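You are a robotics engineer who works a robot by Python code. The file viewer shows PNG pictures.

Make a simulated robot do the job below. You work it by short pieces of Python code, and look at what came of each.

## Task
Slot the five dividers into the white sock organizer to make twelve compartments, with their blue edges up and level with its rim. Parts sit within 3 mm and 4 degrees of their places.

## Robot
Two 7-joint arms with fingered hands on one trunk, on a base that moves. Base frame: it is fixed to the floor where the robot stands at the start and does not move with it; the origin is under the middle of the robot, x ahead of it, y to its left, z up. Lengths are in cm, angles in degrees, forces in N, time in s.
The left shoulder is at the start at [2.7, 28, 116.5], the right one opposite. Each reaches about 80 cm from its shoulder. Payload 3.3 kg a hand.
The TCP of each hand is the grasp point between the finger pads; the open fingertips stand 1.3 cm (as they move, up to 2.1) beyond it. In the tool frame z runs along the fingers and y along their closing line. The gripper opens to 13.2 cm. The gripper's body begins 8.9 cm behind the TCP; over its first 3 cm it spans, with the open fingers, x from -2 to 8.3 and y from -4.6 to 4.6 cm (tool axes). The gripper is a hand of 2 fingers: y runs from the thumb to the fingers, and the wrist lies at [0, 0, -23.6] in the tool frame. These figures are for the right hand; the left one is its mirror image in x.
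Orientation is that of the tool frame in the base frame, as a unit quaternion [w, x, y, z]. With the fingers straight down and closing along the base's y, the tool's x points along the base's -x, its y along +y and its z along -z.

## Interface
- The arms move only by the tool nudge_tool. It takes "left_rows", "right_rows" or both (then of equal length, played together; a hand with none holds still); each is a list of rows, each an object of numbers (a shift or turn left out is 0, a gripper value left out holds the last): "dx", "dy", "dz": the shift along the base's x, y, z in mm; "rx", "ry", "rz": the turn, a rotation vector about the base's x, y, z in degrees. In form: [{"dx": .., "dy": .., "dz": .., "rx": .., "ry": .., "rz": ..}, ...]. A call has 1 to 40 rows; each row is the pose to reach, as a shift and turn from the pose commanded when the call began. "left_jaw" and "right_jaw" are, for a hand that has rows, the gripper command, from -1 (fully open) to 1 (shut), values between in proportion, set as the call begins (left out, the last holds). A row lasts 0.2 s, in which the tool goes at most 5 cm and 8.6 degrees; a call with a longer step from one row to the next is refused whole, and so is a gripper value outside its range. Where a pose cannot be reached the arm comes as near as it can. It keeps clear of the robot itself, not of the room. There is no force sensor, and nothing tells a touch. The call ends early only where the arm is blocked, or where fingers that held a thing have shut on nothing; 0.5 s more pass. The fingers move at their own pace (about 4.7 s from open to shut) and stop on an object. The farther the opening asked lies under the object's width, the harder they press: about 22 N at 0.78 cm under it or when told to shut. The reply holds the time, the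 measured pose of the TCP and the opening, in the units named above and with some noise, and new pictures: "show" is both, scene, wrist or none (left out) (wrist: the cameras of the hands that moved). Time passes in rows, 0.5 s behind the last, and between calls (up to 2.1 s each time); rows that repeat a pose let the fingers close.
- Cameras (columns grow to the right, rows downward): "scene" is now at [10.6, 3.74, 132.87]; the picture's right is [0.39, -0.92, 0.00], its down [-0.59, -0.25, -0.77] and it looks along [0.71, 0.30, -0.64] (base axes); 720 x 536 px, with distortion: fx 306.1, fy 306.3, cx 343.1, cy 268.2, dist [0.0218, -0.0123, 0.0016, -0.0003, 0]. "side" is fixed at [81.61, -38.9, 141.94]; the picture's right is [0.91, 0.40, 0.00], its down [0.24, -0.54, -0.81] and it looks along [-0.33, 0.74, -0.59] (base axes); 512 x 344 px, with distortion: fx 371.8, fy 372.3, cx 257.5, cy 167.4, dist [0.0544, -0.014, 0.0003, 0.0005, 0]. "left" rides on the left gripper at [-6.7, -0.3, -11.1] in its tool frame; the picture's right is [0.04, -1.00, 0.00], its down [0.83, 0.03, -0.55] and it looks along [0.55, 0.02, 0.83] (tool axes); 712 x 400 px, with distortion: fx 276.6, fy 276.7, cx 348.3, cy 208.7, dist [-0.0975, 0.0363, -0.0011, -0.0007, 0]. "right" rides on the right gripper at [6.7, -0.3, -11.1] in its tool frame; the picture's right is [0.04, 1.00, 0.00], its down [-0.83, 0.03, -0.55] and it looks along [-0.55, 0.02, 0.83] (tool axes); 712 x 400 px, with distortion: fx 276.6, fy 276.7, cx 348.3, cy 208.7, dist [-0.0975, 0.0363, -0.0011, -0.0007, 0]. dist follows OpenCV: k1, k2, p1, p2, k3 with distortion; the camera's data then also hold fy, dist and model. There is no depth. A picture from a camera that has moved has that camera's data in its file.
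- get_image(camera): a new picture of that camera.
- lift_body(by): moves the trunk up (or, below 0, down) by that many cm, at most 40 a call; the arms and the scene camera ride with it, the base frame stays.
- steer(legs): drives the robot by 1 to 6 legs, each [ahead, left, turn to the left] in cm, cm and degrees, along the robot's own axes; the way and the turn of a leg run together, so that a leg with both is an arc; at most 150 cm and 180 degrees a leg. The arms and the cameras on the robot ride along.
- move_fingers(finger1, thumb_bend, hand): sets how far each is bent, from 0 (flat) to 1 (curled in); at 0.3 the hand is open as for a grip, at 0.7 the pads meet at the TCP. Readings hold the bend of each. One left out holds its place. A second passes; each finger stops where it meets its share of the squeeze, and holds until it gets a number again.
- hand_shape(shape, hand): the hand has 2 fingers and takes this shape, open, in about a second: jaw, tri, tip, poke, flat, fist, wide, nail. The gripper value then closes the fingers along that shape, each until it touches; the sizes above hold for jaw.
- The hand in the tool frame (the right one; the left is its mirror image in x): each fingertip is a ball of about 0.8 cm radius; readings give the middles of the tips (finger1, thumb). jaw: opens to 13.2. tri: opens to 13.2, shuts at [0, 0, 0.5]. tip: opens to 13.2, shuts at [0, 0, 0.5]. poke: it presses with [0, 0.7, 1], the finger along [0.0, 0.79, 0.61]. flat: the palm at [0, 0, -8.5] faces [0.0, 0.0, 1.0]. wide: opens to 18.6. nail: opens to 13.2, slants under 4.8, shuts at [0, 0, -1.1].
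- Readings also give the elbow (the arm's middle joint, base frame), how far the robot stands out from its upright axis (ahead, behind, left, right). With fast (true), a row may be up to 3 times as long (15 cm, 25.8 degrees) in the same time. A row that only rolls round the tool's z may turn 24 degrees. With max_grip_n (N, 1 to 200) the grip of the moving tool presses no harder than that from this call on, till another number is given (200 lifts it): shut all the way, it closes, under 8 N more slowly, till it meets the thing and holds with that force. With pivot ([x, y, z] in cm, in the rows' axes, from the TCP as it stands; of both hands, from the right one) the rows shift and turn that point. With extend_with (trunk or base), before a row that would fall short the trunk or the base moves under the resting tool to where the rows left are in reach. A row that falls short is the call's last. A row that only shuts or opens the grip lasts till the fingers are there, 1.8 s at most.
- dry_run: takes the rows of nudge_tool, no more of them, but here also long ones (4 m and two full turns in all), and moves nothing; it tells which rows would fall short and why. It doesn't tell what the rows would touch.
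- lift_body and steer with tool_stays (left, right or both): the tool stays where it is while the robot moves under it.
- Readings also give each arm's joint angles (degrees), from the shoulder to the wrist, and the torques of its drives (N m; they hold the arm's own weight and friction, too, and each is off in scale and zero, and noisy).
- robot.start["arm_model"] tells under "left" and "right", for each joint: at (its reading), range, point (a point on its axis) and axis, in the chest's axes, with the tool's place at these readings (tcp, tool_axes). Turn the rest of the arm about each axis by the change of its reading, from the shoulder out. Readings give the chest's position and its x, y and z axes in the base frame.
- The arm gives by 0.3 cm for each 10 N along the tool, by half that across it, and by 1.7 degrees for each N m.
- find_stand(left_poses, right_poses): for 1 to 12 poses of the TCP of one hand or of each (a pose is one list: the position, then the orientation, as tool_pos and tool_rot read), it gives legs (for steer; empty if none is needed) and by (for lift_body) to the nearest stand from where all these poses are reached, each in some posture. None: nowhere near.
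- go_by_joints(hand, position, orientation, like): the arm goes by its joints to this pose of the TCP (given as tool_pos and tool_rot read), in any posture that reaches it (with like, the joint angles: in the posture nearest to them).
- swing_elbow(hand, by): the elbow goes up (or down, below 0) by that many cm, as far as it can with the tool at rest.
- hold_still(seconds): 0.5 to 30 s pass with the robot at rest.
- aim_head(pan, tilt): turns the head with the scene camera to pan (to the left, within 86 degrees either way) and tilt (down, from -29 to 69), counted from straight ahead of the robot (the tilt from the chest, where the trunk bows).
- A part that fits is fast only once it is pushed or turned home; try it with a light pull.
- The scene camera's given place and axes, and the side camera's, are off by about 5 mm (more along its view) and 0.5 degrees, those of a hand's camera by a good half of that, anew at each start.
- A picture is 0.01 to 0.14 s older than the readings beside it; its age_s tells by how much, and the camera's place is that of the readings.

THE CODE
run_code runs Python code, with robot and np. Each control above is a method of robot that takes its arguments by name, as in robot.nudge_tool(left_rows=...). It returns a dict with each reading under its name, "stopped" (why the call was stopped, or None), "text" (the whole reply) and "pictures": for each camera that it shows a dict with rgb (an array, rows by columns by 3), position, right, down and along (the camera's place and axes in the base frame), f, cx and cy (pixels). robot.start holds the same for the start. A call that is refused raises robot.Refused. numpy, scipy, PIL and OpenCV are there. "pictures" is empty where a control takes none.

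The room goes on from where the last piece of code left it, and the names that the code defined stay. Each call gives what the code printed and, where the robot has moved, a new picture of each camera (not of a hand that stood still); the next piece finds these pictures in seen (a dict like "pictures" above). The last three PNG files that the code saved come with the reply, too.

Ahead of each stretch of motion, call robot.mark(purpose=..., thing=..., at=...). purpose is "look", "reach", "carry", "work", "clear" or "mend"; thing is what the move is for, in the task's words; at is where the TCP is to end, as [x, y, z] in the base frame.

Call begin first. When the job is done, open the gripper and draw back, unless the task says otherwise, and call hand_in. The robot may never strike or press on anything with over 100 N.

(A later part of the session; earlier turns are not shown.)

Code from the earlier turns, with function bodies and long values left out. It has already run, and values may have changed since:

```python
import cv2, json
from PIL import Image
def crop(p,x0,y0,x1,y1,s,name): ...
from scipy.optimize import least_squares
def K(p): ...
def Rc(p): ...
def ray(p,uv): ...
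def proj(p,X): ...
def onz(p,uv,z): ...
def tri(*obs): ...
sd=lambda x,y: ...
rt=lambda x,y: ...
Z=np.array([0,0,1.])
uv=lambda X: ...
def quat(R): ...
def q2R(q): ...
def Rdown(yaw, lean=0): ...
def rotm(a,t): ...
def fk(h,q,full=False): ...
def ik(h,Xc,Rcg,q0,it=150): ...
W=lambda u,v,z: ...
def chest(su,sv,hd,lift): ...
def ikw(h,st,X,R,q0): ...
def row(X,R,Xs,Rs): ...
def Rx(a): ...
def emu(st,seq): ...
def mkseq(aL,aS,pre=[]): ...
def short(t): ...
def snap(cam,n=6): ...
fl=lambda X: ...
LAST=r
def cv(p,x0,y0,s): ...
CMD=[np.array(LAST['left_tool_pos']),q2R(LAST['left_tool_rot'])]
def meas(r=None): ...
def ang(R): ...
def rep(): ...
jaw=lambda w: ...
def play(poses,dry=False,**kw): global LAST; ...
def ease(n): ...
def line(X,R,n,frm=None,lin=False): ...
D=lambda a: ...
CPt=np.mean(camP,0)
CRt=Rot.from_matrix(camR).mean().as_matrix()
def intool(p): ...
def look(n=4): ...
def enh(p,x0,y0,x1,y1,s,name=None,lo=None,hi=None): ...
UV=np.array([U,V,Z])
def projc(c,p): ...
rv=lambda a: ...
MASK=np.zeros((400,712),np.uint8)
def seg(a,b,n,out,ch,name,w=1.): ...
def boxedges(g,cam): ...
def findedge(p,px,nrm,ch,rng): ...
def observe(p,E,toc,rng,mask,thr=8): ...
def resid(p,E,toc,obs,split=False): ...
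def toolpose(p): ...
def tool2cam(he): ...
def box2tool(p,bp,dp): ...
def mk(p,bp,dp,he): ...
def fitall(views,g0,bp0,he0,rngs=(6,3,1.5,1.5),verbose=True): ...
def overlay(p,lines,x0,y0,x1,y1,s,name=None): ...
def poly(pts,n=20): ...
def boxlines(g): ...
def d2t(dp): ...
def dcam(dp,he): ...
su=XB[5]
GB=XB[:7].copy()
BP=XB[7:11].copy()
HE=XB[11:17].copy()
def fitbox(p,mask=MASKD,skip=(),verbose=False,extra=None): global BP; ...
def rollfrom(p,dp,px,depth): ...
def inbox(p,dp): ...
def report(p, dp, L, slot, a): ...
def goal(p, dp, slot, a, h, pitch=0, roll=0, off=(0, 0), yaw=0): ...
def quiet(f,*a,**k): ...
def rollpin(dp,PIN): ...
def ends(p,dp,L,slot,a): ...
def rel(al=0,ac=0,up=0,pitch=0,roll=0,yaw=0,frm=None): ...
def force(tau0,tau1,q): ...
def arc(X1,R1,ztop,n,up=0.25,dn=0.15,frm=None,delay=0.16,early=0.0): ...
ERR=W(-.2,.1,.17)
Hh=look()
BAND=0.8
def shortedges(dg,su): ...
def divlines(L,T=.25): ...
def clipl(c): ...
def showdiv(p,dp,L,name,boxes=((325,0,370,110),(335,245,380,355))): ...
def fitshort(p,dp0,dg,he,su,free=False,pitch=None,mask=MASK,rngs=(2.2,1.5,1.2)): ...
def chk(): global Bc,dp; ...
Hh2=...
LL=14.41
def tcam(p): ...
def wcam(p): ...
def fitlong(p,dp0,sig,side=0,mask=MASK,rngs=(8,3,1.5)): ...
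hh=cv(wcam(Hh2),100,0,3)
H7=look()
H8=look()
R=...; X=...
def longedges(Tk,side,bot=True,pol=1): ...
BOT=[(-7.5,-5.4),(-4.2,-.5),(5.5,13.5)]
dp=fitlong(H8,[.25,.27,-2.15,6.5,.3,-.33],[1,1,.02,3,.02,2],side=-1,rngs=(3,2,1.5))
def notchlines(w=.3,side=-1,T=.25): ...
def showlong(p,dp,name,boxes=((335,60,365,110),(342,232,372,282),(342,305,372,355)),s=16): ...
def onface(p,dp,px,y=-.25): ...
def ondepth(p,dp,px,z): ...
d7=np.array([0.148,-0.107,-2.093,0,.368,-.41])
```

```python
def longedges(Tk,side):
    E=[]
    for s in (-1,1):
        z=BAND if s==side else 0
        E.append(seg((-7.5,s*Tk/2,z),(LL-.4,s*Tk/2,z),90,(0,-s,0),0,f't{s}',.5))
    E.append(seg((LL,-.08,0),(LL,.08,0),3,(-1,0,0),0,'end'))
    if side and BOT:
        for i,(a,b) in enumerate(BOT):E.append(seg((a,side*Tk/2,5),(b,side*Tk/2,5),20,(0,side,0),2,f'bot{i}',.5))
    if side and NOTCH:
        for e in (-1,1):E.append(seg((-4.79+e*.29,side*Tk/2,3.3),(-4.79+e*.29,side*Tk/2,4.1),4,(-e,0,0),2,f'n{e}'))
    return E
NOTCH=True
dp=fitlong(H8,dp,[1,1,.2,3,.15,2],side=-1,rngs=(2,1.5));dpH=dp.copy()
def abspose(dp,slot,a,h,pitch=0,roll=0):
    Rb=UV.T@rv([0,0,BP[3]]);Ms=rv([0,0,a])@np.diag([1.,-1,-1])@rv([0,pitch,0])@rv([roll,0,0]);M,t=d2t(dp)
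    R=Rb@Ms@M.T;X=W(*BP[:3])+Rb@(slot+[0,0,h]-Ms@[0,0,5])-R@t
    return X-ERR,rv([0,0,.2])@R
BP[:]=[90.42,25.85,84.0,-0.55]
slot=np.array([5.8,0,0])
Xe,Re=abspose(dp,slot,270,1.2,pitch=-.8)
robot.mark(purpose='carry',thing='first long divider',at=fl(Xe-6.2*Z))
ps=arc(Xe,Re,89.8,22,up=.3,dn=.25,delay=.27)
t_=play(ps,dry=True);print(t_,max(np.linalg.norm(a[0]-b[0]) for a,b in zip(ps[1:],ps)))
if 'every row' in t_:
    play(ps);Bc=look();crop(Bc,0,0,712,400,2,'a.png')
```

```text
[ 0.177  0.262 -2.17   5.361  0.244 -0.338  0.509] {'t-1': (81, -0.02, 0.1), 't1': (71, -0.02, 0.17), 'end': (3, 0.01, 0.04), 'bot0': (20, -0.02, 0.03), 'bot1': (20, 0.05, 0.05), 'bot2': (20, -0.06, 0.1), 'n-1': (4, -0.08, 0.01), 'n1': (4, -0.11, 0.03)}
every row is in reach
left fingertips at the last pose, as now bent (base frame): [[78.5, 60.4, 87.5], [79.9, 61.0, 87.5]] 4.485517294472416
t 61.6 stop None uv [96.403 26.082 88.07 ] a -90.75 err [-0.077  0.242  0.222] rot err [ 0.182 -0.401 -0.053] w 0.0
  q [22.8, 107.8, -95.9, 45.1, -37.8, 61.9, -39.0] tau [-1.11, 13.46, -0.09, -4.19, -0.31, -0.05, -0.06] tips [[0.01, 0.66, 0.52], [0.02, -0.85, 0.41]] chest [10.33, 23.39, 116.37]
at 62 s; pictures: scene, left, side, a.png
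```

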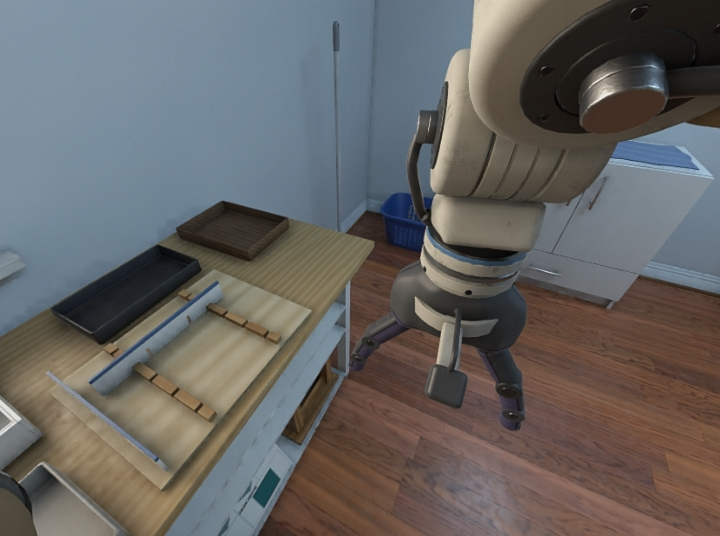

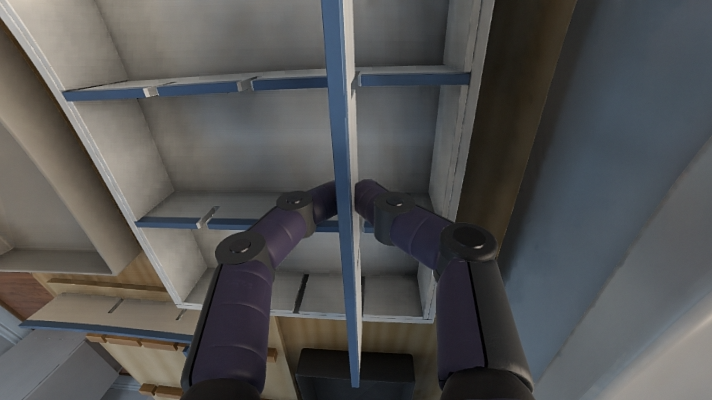

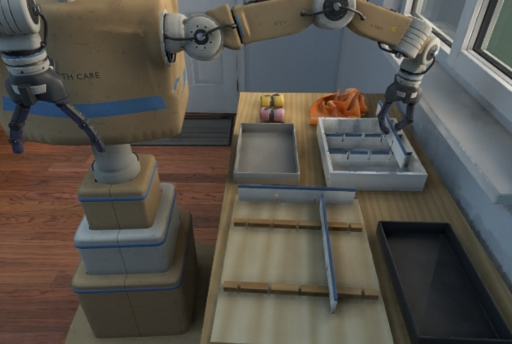

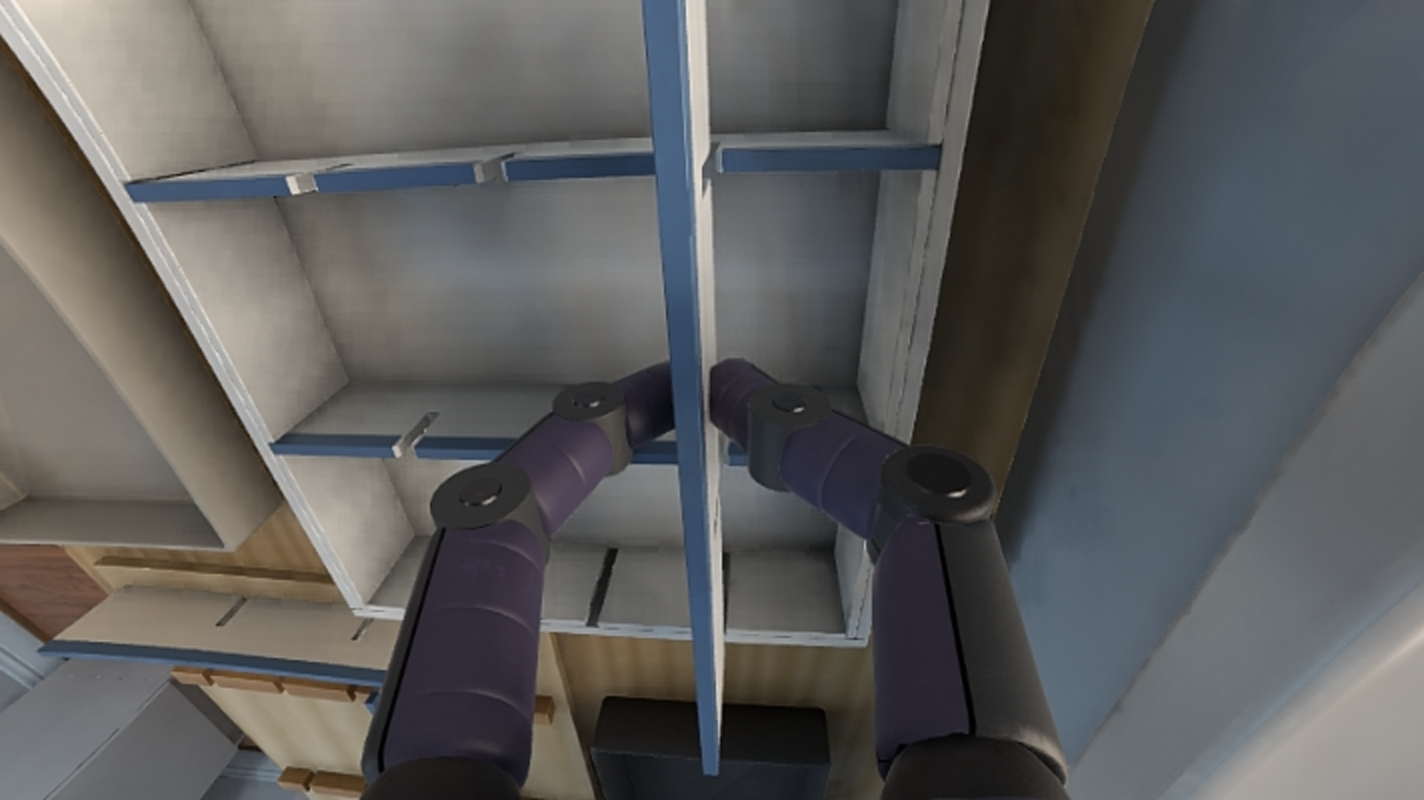

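```python
MASKD=MASK.copy();cv2.fillPoly(MASKD,[np.array([(316,0),(358,0),(366,320),(364,395),(346,395)])],1)
def extraS(E,cam):
    E=[e for e in E if not e['name'].startswith('su')]
    en=[-11.68,-su-.455,-su+.455,-.455,.455,su-.455,su+.455,11.68]
    for k in (-1,1):
        y=k*4.79
        for i in range(4):
            a,b=en[2*i],en[2*i+1]
            E.append(seg((a+.6,y-.25,0),(b-.6,y-.25,0),4,(0,1,0),0,f'S{k}t{i}',.5))
            if a<cam[0] and i>0:E.append(seg((a,y-.08,0),(a,y+.08,0),2,(1,0,0),0,f'S{k}a{i}',.5))
            if b>cam[0] and i<3:E.append(seg((b,y-.08,0),(b,y+.08,0),2,(-1,0,0),0,f'S{k}b{i}',.5))
    return E
fitbox(Bc,mask=MASKD,extra=extraS,verbose=True)
NOTCH=False;BOT=[(-7.5,-5.8),(-3.8,-.5),(6,13.5)]
dp=fitlong(Bc,dpH,[.02,1,.02,3,2,2],side=-1,rngs=(2.5,1.5))
report(Bc,dp,LL,slot,270)
showlong(Bc,dp,'a.png',boxes=((335,60,365,110),(342,210,372,260),(342,290,372,340)))
f=mk(Bc,Bc['bx'][:4],Bc['bx'][4:],HE)
overlay(Bc,[(projc(clipl(f(l)),Bc),(255,0,0)) for l in boxlines(GB)],0,0,520,340,3,'b.png');
```

```text
box [90.542 25.807 84.016 -0.712] dp [-0.     0.001  0.006  0.011  0.098  0.007] n 142 mad 0.10
{'ou-1': (47, -0.03), 'ov-1': (32, 0.1), 'sv-10n': (12, -0.05), 'bk-10': (2, 0.04), 'ou1': (24, -0.12), 'S-1t0': (4, -0.19), 'S-1t1': (1, -0.22), 'S-1a1': (2, -0.01), 'S-1t2': (1, -0.43), 'S1t0': (3, 0.51), 'S1t1': (4, 0.38), 'S1a1': (2, 0.15), 'S1t2': (3, 0.15), 'S1a2': (2, 0.31), 'S1t3': (3, 0.05)}
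[ 0.192  0.247 -2.167  4.786 -0.128 -0.088  0.513] {'t-1': (81, -0.0, 0.08), 't1': (58, 0.0, 0.16), 'end': (2, -0.03, 0.0), 'bot0': (20, 0.02, 0.02), 'bot1': (20, 0.05, 0.05), 'bot2': (20, -0.1, 0.07)}
   +x bottom along -0.158 across 0.014 height over rim 0.969
   -x bottom along -0.152 across 0.034 height over rim 1.551
   +x top along -0.057 across -0.002 height over rim 5.968
   -x top along -0.051 across 0.018 height over rim 6.550
   rot [-0.189 -1.157 -0.042]
at 62 s; pictures: a.png, b.png
```

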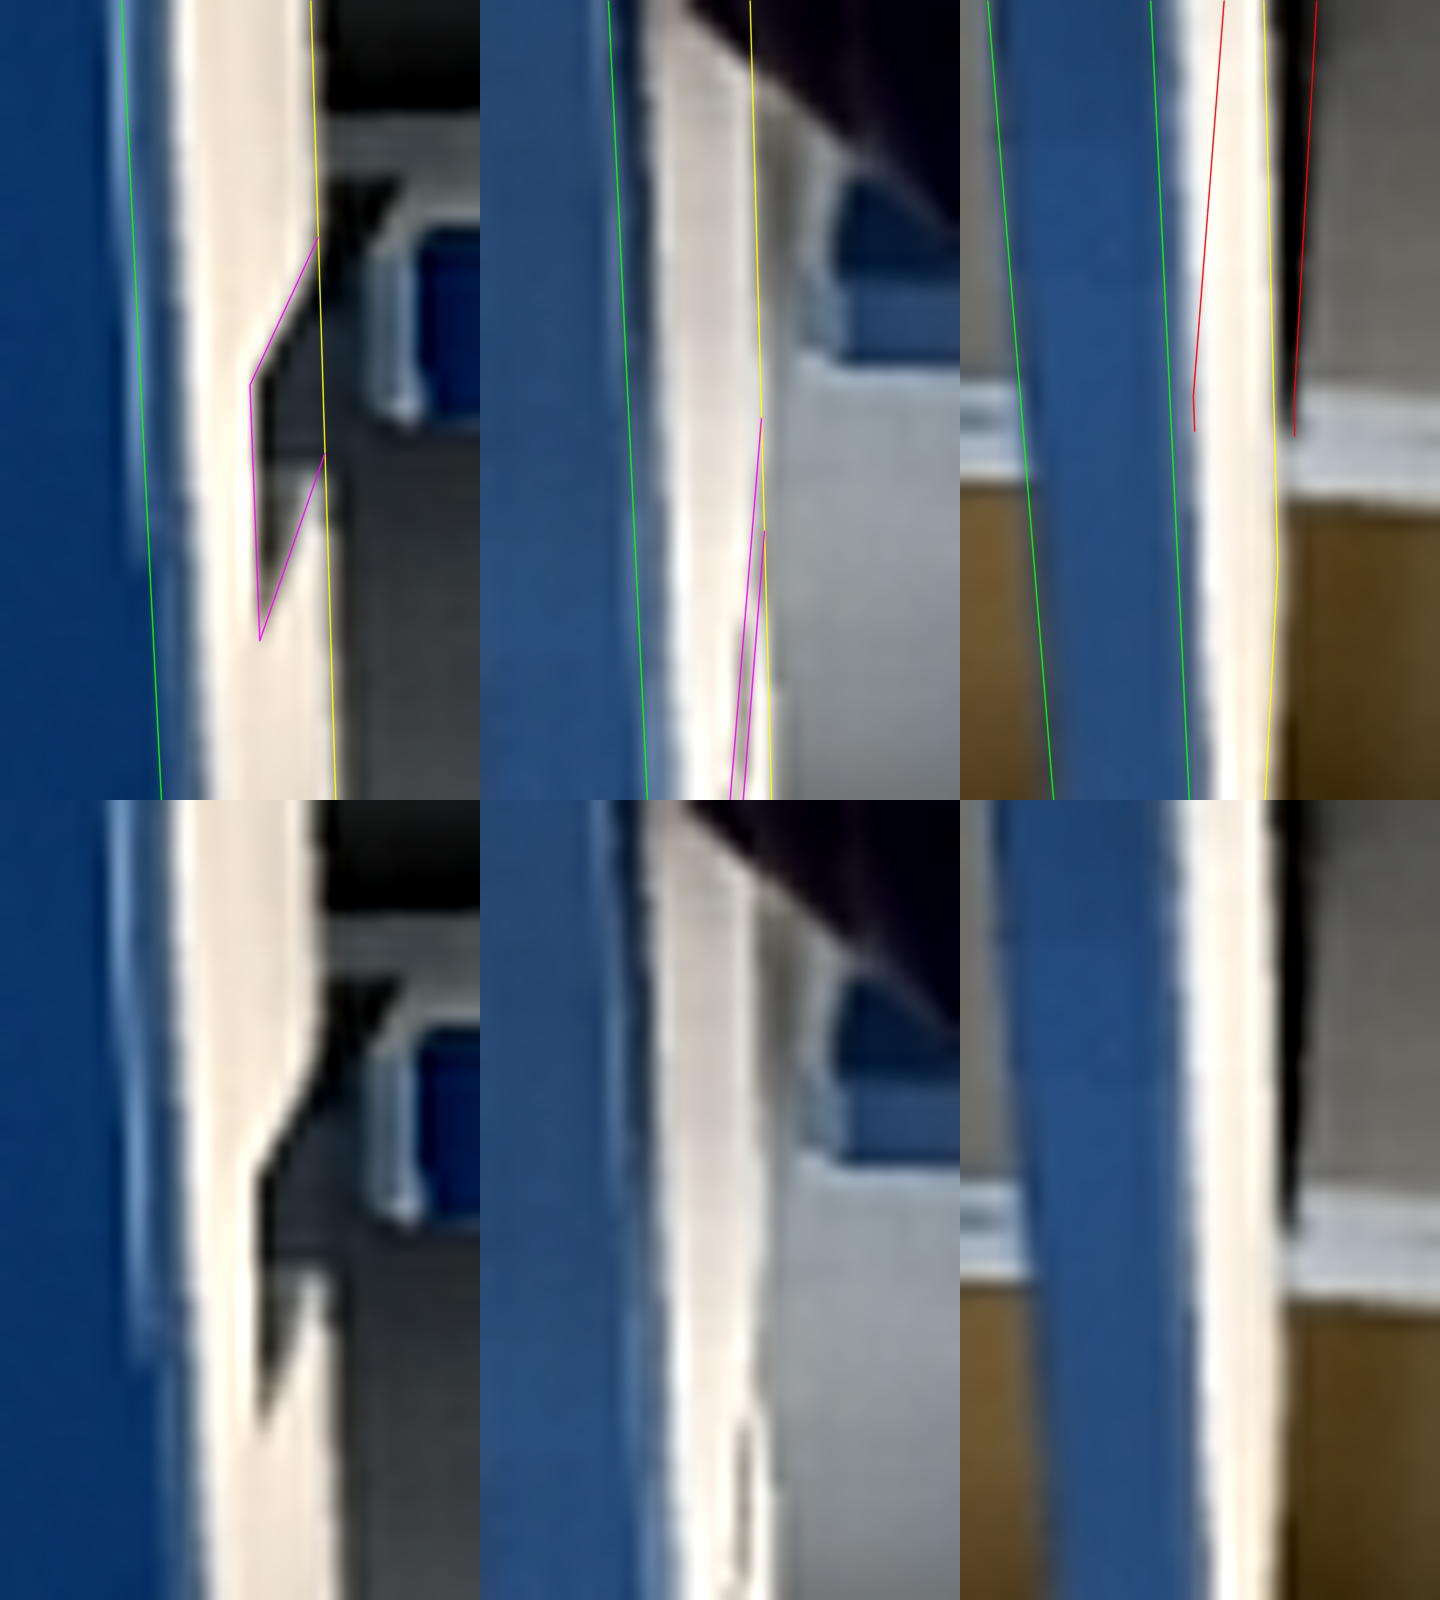

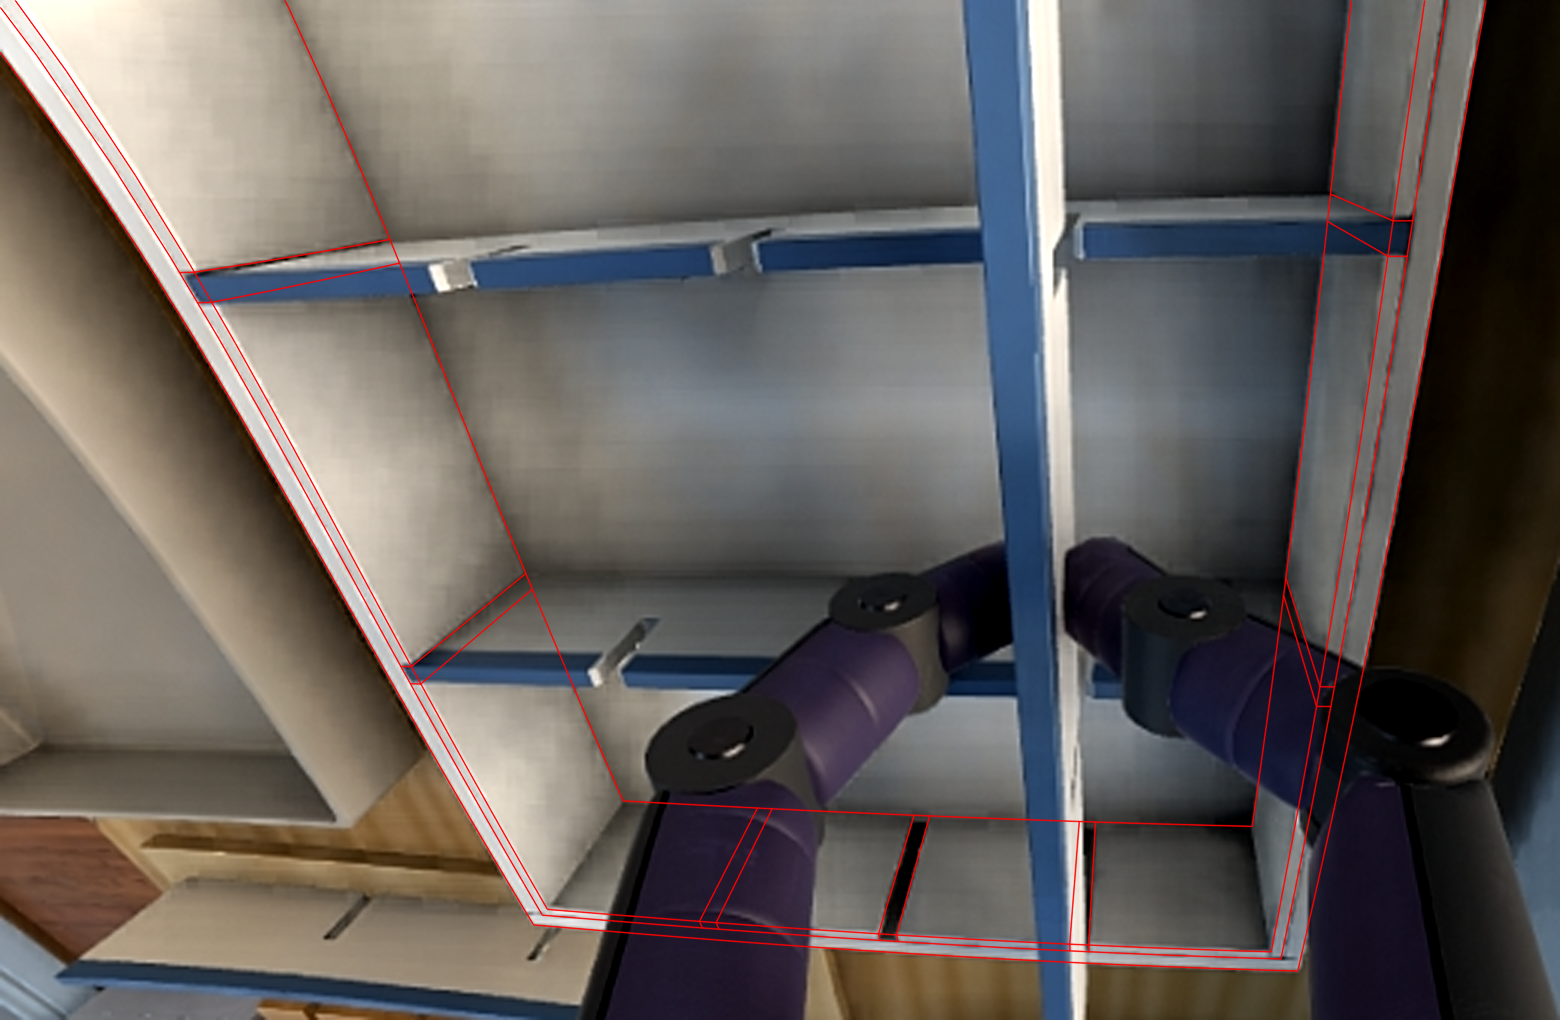

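```python
_le=longedges
def longedges(Tk,side):
    E=_le(Tk,side)
    for e in E:
        if e['name']=='end':e['ch']=ENDCH
    return E
ENDCH=(2,0,-2)
dpH2=fitlong(H8,dpH,[.02,1,.02,3,2,2],side=-1,rngs=(2.5,1.5))
dp=fitlong(Bc,dpH,[.02,1,.02,3,2,2],side=-1,rngs=(2.5,1.5))
report(Bc,dp,LL,slot,270)
def chkL(show=False):
    global dp,Bc
    Bc=look();d0=dpH.copy();d0[[1,3,5]]=dp[[1,3,5]]
    dp=fitlong(Bc,d0,[.02,1,.02,1,5,2],side=-1,rngs=(3,2,1.5))
    fitbox(Bc,mask=MASKD,extra=extraS);report(Bc,dp,LL,slot,270)
    if show:showlong(Bc,dp,'a.png',boxes=((335,60,365,110),(342,300,372,350),(342,350,372,400)),s=10)
play(line(*rel(.16,-.02,-.85),3))
chkL(True)
```

```text
[ 0.181  0.262 -2.176  5.355  0.218 -0.335  0.508] {'t-1': (81, -0.03, 0.1), 't1': (71, -0.02, 0.17), 'end': (3, 0.04, 0.02), 'bot0': (20, -0.02, 0.03), 'bot1': (20, 0.05, 0.05), 'bot2': (20, -0.03, 0.1)}
[ 0.17   0.248 -2.169  4.799  0.396 -0.095  0.514] {'t-1': (81, 0.01, 0.1), 't1': (59, -0.02, 0.19), 'end': (3, -0.02, 0.03), 'bot0': (20, 0.0, 0.02), 'bot1': (20, 0.05, 0.05), 'bot2': (20, -0.07, 0.07)}
   +x bottom along -0.133 across 0.000 height over rim 1.102
   -x bottom along -0.131 across 0.047 height over rim 1.422
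   +x top along -0.077 across -0.015 height over rim 6.102
   -x top along -0.075 across 0.032 height over rim 6.422
   rot [-0.175 -0.636 -0.094]
t 62.6 stop None uv [96.373 25.694 87.16 ] a -90.66 err [-0.125  0.014  0.162] rot err [ 0.22  -0.24   0.042] w 0.0
  q [24.0, 106.8, -96.6, 44.9, -37.6, 60.9, -38.6] tau [-1.28, 12.64, -0.19, -4.69, -0.11, 0.04, -0.09] tips [[0.01, 0.66, 0.52], [0.02, -0.85, 0.41]] chest [10.32, 23.39, 116.37]
[ 0.17   0.248 -2.168  4.787  0.39  -0.089  0.514] {'t-1': (81, 0.0, 0.1), 't1': (61, -0.03, 0.21), 'end': (3, -0.01, 0.06), 'bot0': (20, -0.0, 0.02), 'bot1': (20, 0.07, 0.05), 'bot2': (20, -0.08, 0.07)}
box [90.53  25.725 84.018 -0.634] dp [-0.001  0.001  0.006  0.114  0.13   0.01 ] n 139 mad 0.10
   +x bottom along 0.055 across -0.024 height over rim 0.163
   -x bottom along 0.057 across 0.017 height over rim 0.516
   +x top along 0.116 across -0.035 height over rim 5.163
   -x top along 0.118 across 0.006 height over rim 5.515
   rot [-0.119 -0.701 -0.082]
at 63 s; pictures: scene, left, side, a.png
```

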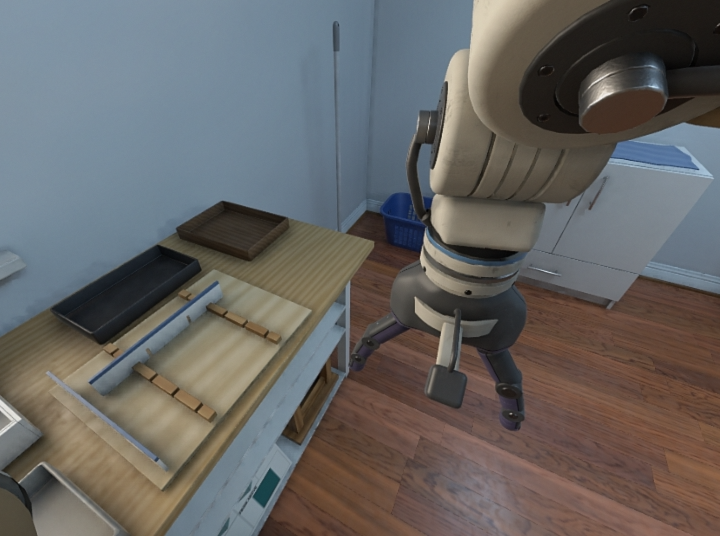

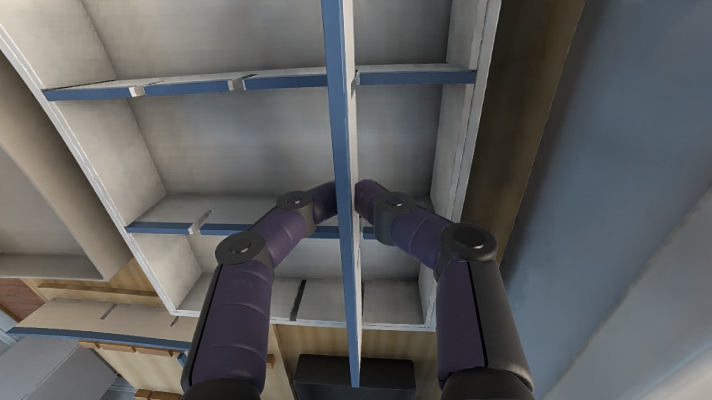

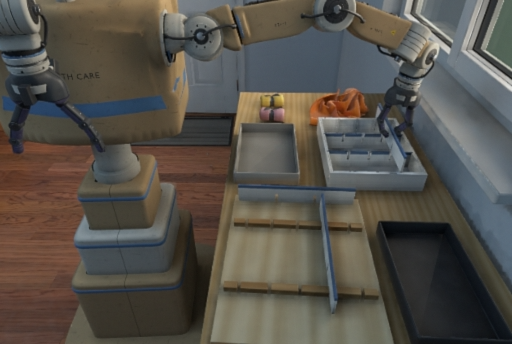

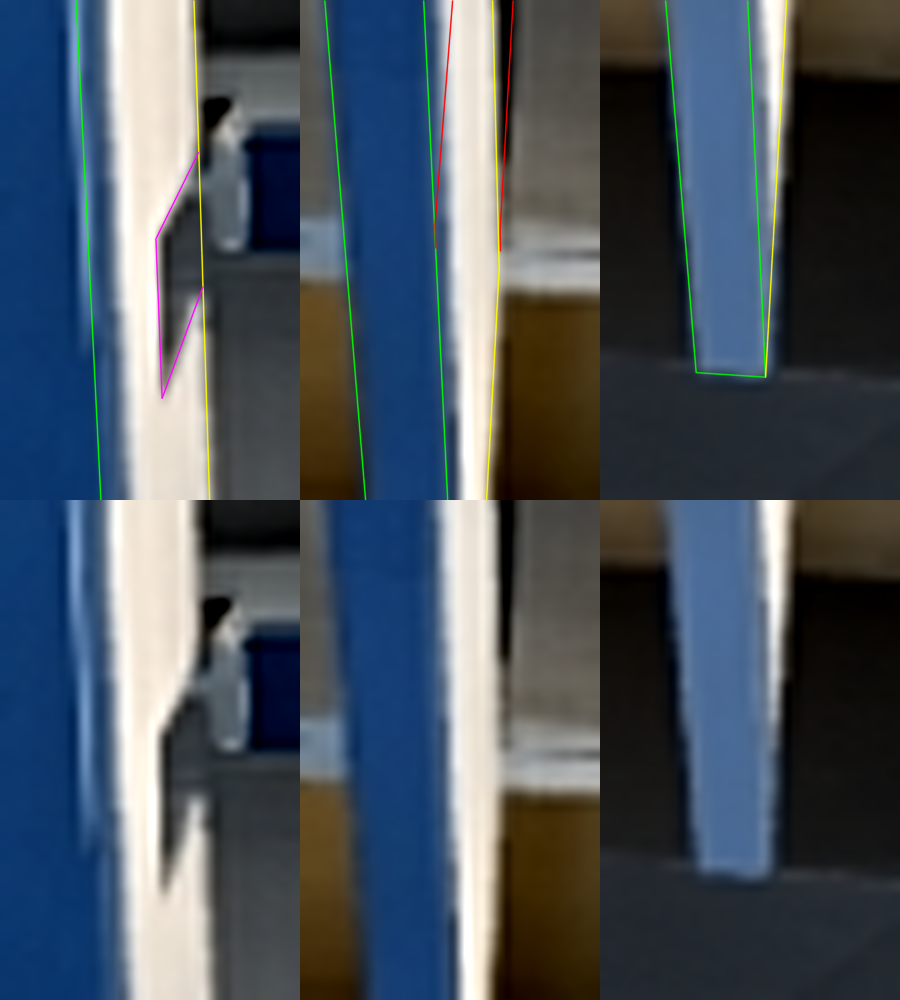

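```python
robot.mark(purpose='work',thing='first long divider',at=fl(CMD[0]-5.3*Z))
play([rel(-.04,.02,-.2),rel(-.05,.02,-.5),rel(-.05,.01,-.85,pitch=.2),rel(-.05,.01,-1.2,pitch=.5)])
chkL(True)
```

```text
t 63.8 stop None uv [96.582 26.019 86.   ] a -90.89 err [0.093 0.264 0.202] rot err [ 0.008 -0.021 -0.224] w 0.0
  q [27.8, 104.7, -100.9, 42.5, -36.0, 61.6, -38.3] tau [-1.63, 12.26, -0.83, -4.73, -0.38, -0.35, -0.09] tips [[0.01, 0.66, 0.52], [0.02, -0.85, 0.41]] chest [10.31, 23.37, 116.37]
[ 0.298  0.247 -2.167  4.656 -2.55  -0.102  0.516] {'t-1': (80, 0.0, 0.07), 't1': (67, -0.01, 0.22), 'end': (3, -0.02, 0.01), 'bot0': (20, 0.0, 0.01), 'bot1': (20, 0.05, 0.05), 'bot2': (19, -0.1, 0.07)}
box [90.542 25.946 84.03  -0.658] dp [ 0.001  0.     0.011  0.015 -0.022 -0.004] n 132 mad 0.07
   +x bottom along -0.092 across 0.012 height over rim -1.654
   -x bottom along -0.050 across -0.164 height over rim -0.116
   +x top along 0.175 across -0.040 height over rim 3.339
   -x top along 0.217 across -0.216 height over rim 4.876
   rot [-0.601 -3.059  0.334]
at 64 s; pictures: scene, left, side, a.png
```

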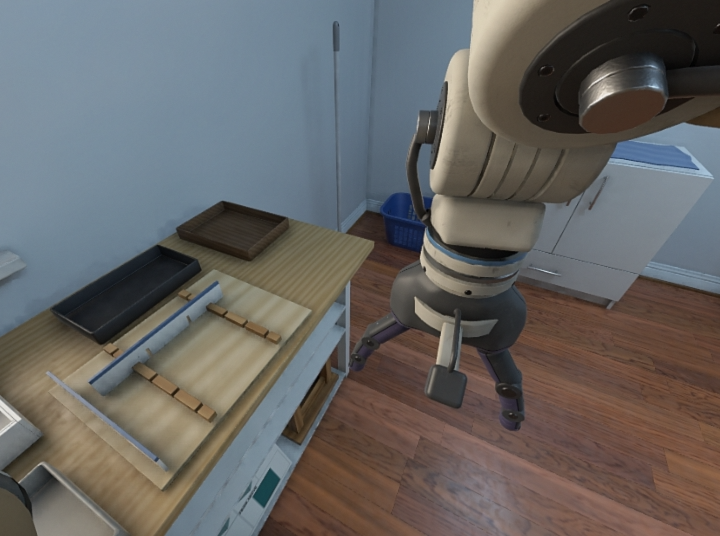

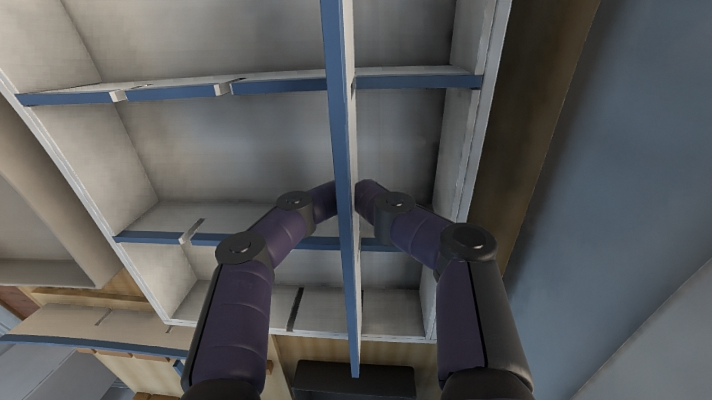

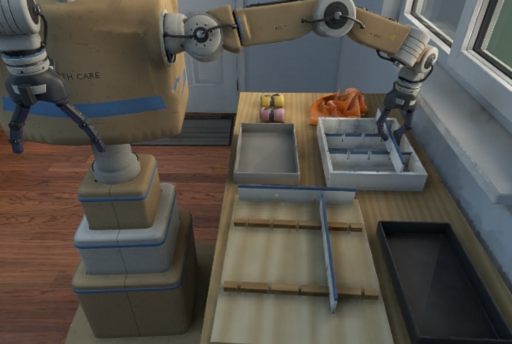

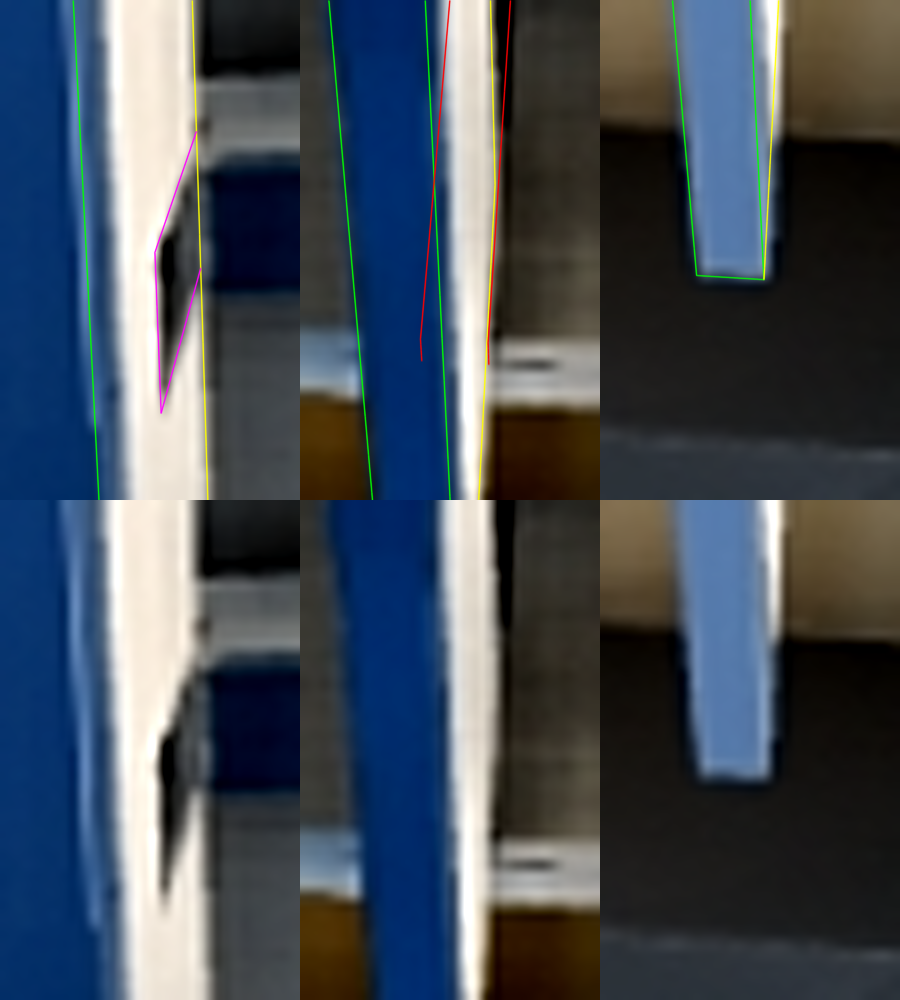

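```python
play([rel(0.02,.04,.15,pitch=-.8),rel(0.04,.1,.3,pitch=-1.3,roll=.2,yaw=-.15),rel(0.04,.12,.3,pitch=-1.3,roll=.3,yaw=-.2)])
chkL(True)
```

```text
t 64.7 stop None uv [96.515 25.83  86.26 ] a -90.79 err [0.162 0.179 0.162] rot err [ 0.196 -0.091 -0.212] w 0.0
  q [24.3, 105.9, -96.7, 45.2, -37.7, 59.2, -38.4] tau [-0.63, 12.21, -0.44, -4.74, -0.01, 0.2, -0.11] tips [[0.01, 0.66, 0.52], [0.02, -0.85, 0.41]] chest [10.32, 23.38, 116.37]
[ 0.172  0.247 -2.17   4.766  0.366 -0.033  0.512] {'t-1': (79, -0.01, 0.08), 't1': (64, -0.01, 0.16), 'end': (3, 0.0, 0.02), 'bot0': (20, -0.0, 0.03), 'bot1': (20, 0.05, 0.05), 'bot2': (20, -0.09, 0.07)}
box [90.647 25.834 84.017 -0.601] dp [0.    0.002 0.006 0.073 0.041 0.001] n 135 mad 0.07
   +x bottom along 0.060 across 0.052 height over rim -0.917
   -x bottom along 0.072 across -0.032 height over rim -0.113
   +x top along 0.200 across 0.048 height over rim 4.081
   -x top along 0.211 across -0.036 height over rim 4.885
   rot [-0.046 -1.6    0.166]
at 65 s; pictures: scene, left, side, a.png
```

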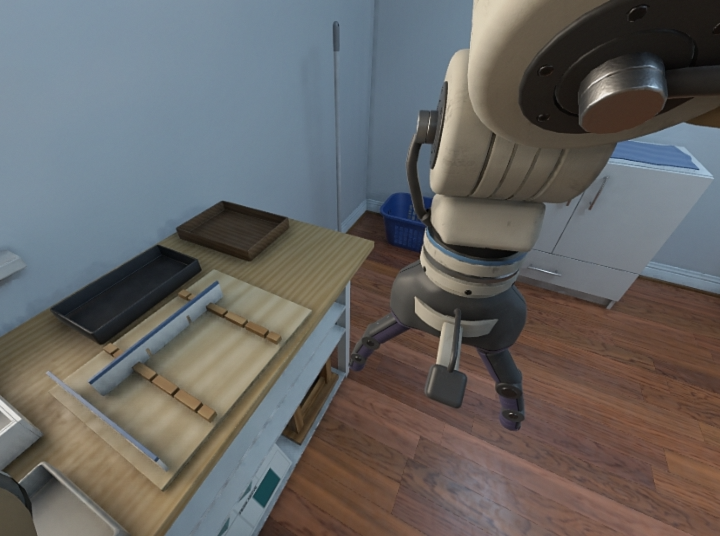

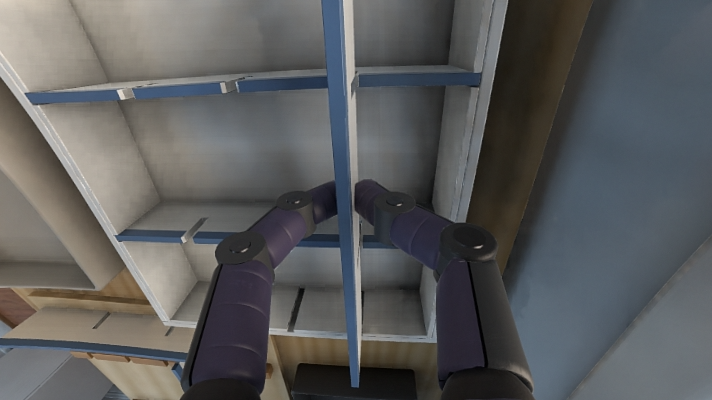

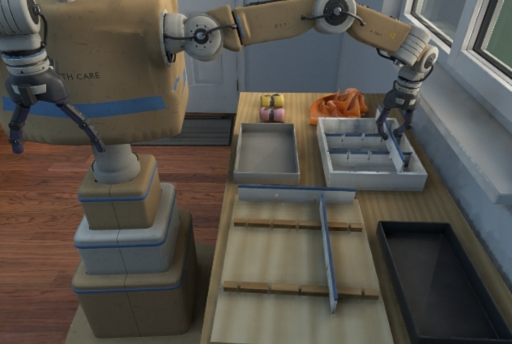

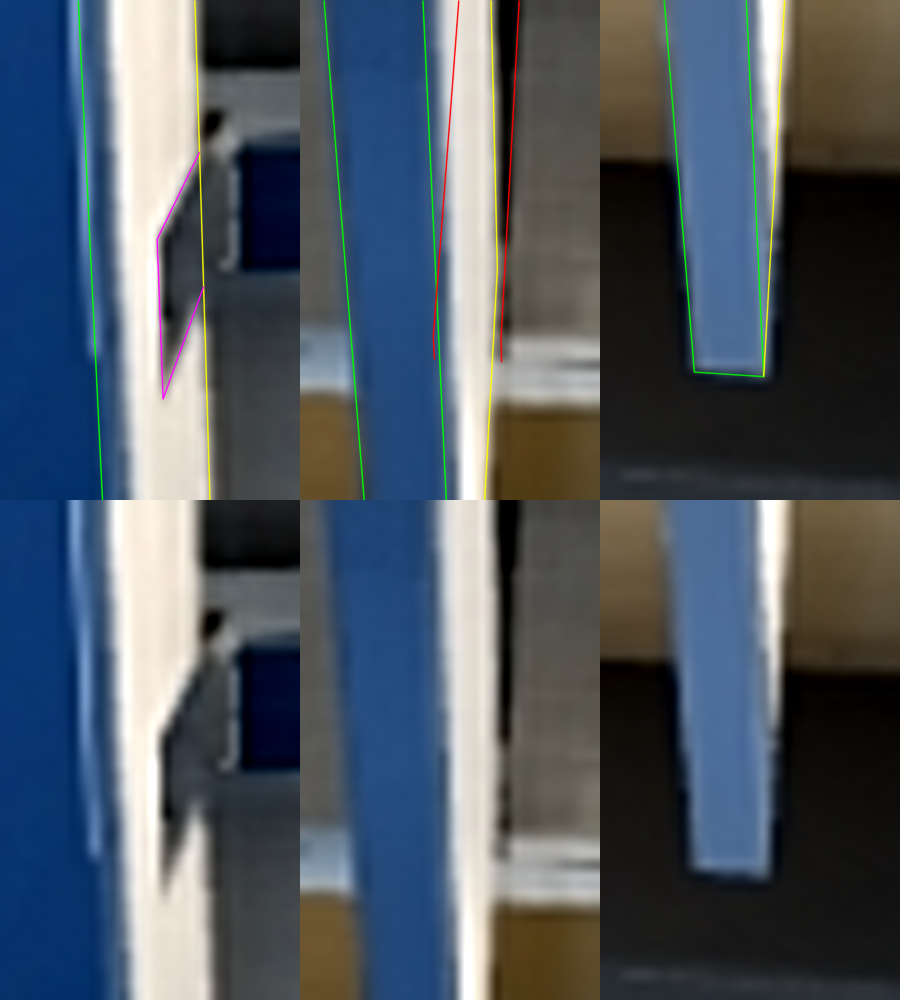

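```python
play([rel(0,.03,-.2),rel(0,.04,-.45),rel(0,.04,-.7,pitch=.5),rel(0,.04,-1.0,pitch=1.1),rel(0,.04,-1.2,pitch=1.5)])
chkL()
```

```text
t 66.0 stop None uv [96.372 26.008 85.11 ] a -90.80 err [0.059 0.281 0.211] rot err [ 0.418 -0.257 -0.352] w 0.0
  q [29.9, 105.1, -101.7, 44.9, -36.3, 58.6, -38.0] tau [0.22, 9.91, 0.65, -2.73, 0.08, 1.38, -0.1] tips [[0.01, 0.66, 0.52], [0.02, -0.85, 0.41]] chest [10.33, 23.39, 116.45]
[ 0.002  0.259 -2.171  5.463  4.256  0.169  0.513] {'t-1': (81, -0.0, 0.13), 't1': (45, -0.04, 0.16), 'bot0': (20, 0.0, 0.06), 'bot1': (20, 0.04, 0.06), 'bot2': (20, -0.05, 0.07)}
box [90.539 25.877 84.011 -0.662] dp [ 0.     0.001  0.004 -0.024 -0.004 -0.001] n 145 mad 0.09
   +x bottom along 0.151 across 0.047 height over rim -0.809
   -x bottom along 0.205 across 0.071 height over rim -2.571
   +x top along -0.154 across 0.100 height over rim 4.181
   -x top along -0.100 across 0.125 height over rim 2.419
   rot [ 0.608  3.505 -0.067]
at 66 s; pictures: scene, left, side
```

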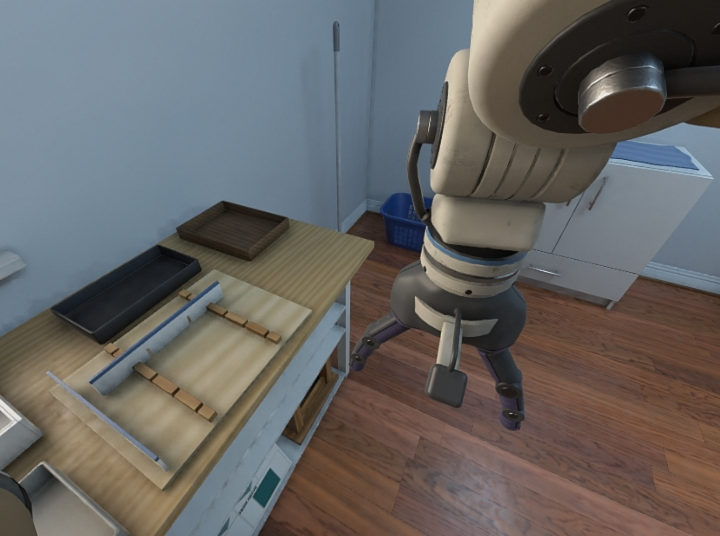

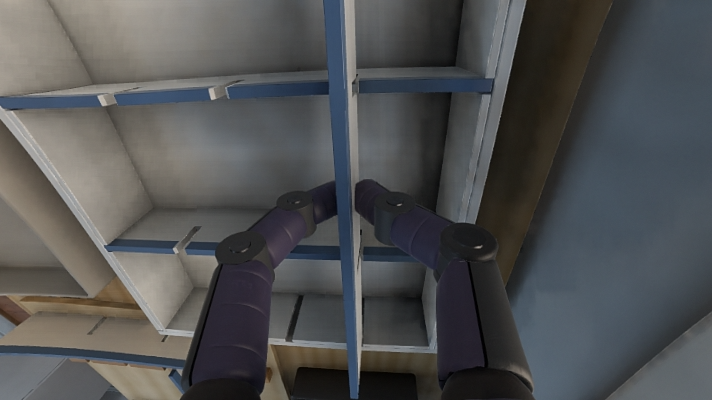

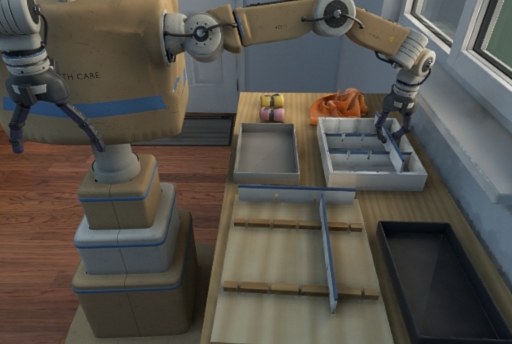

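```python
print(force([-1.2, 12.3, -0.4, -4.7, -0.1, 0.0, -0.1],LAST['left_joint torques'],LAST['left_joint angles']))
showlong(Bc,dp,'a.png',boxes=((335,60,365,110),(342,235,372,285),(342,315,372,365),(342,350,372,400)),s=12)
s=snap('side',4);enh(s,340,105,440,195,10,'b.png');
```

```text
[-4.285 -3.867 -1.027]
at 66 s; pictures: a.png, b.png
```

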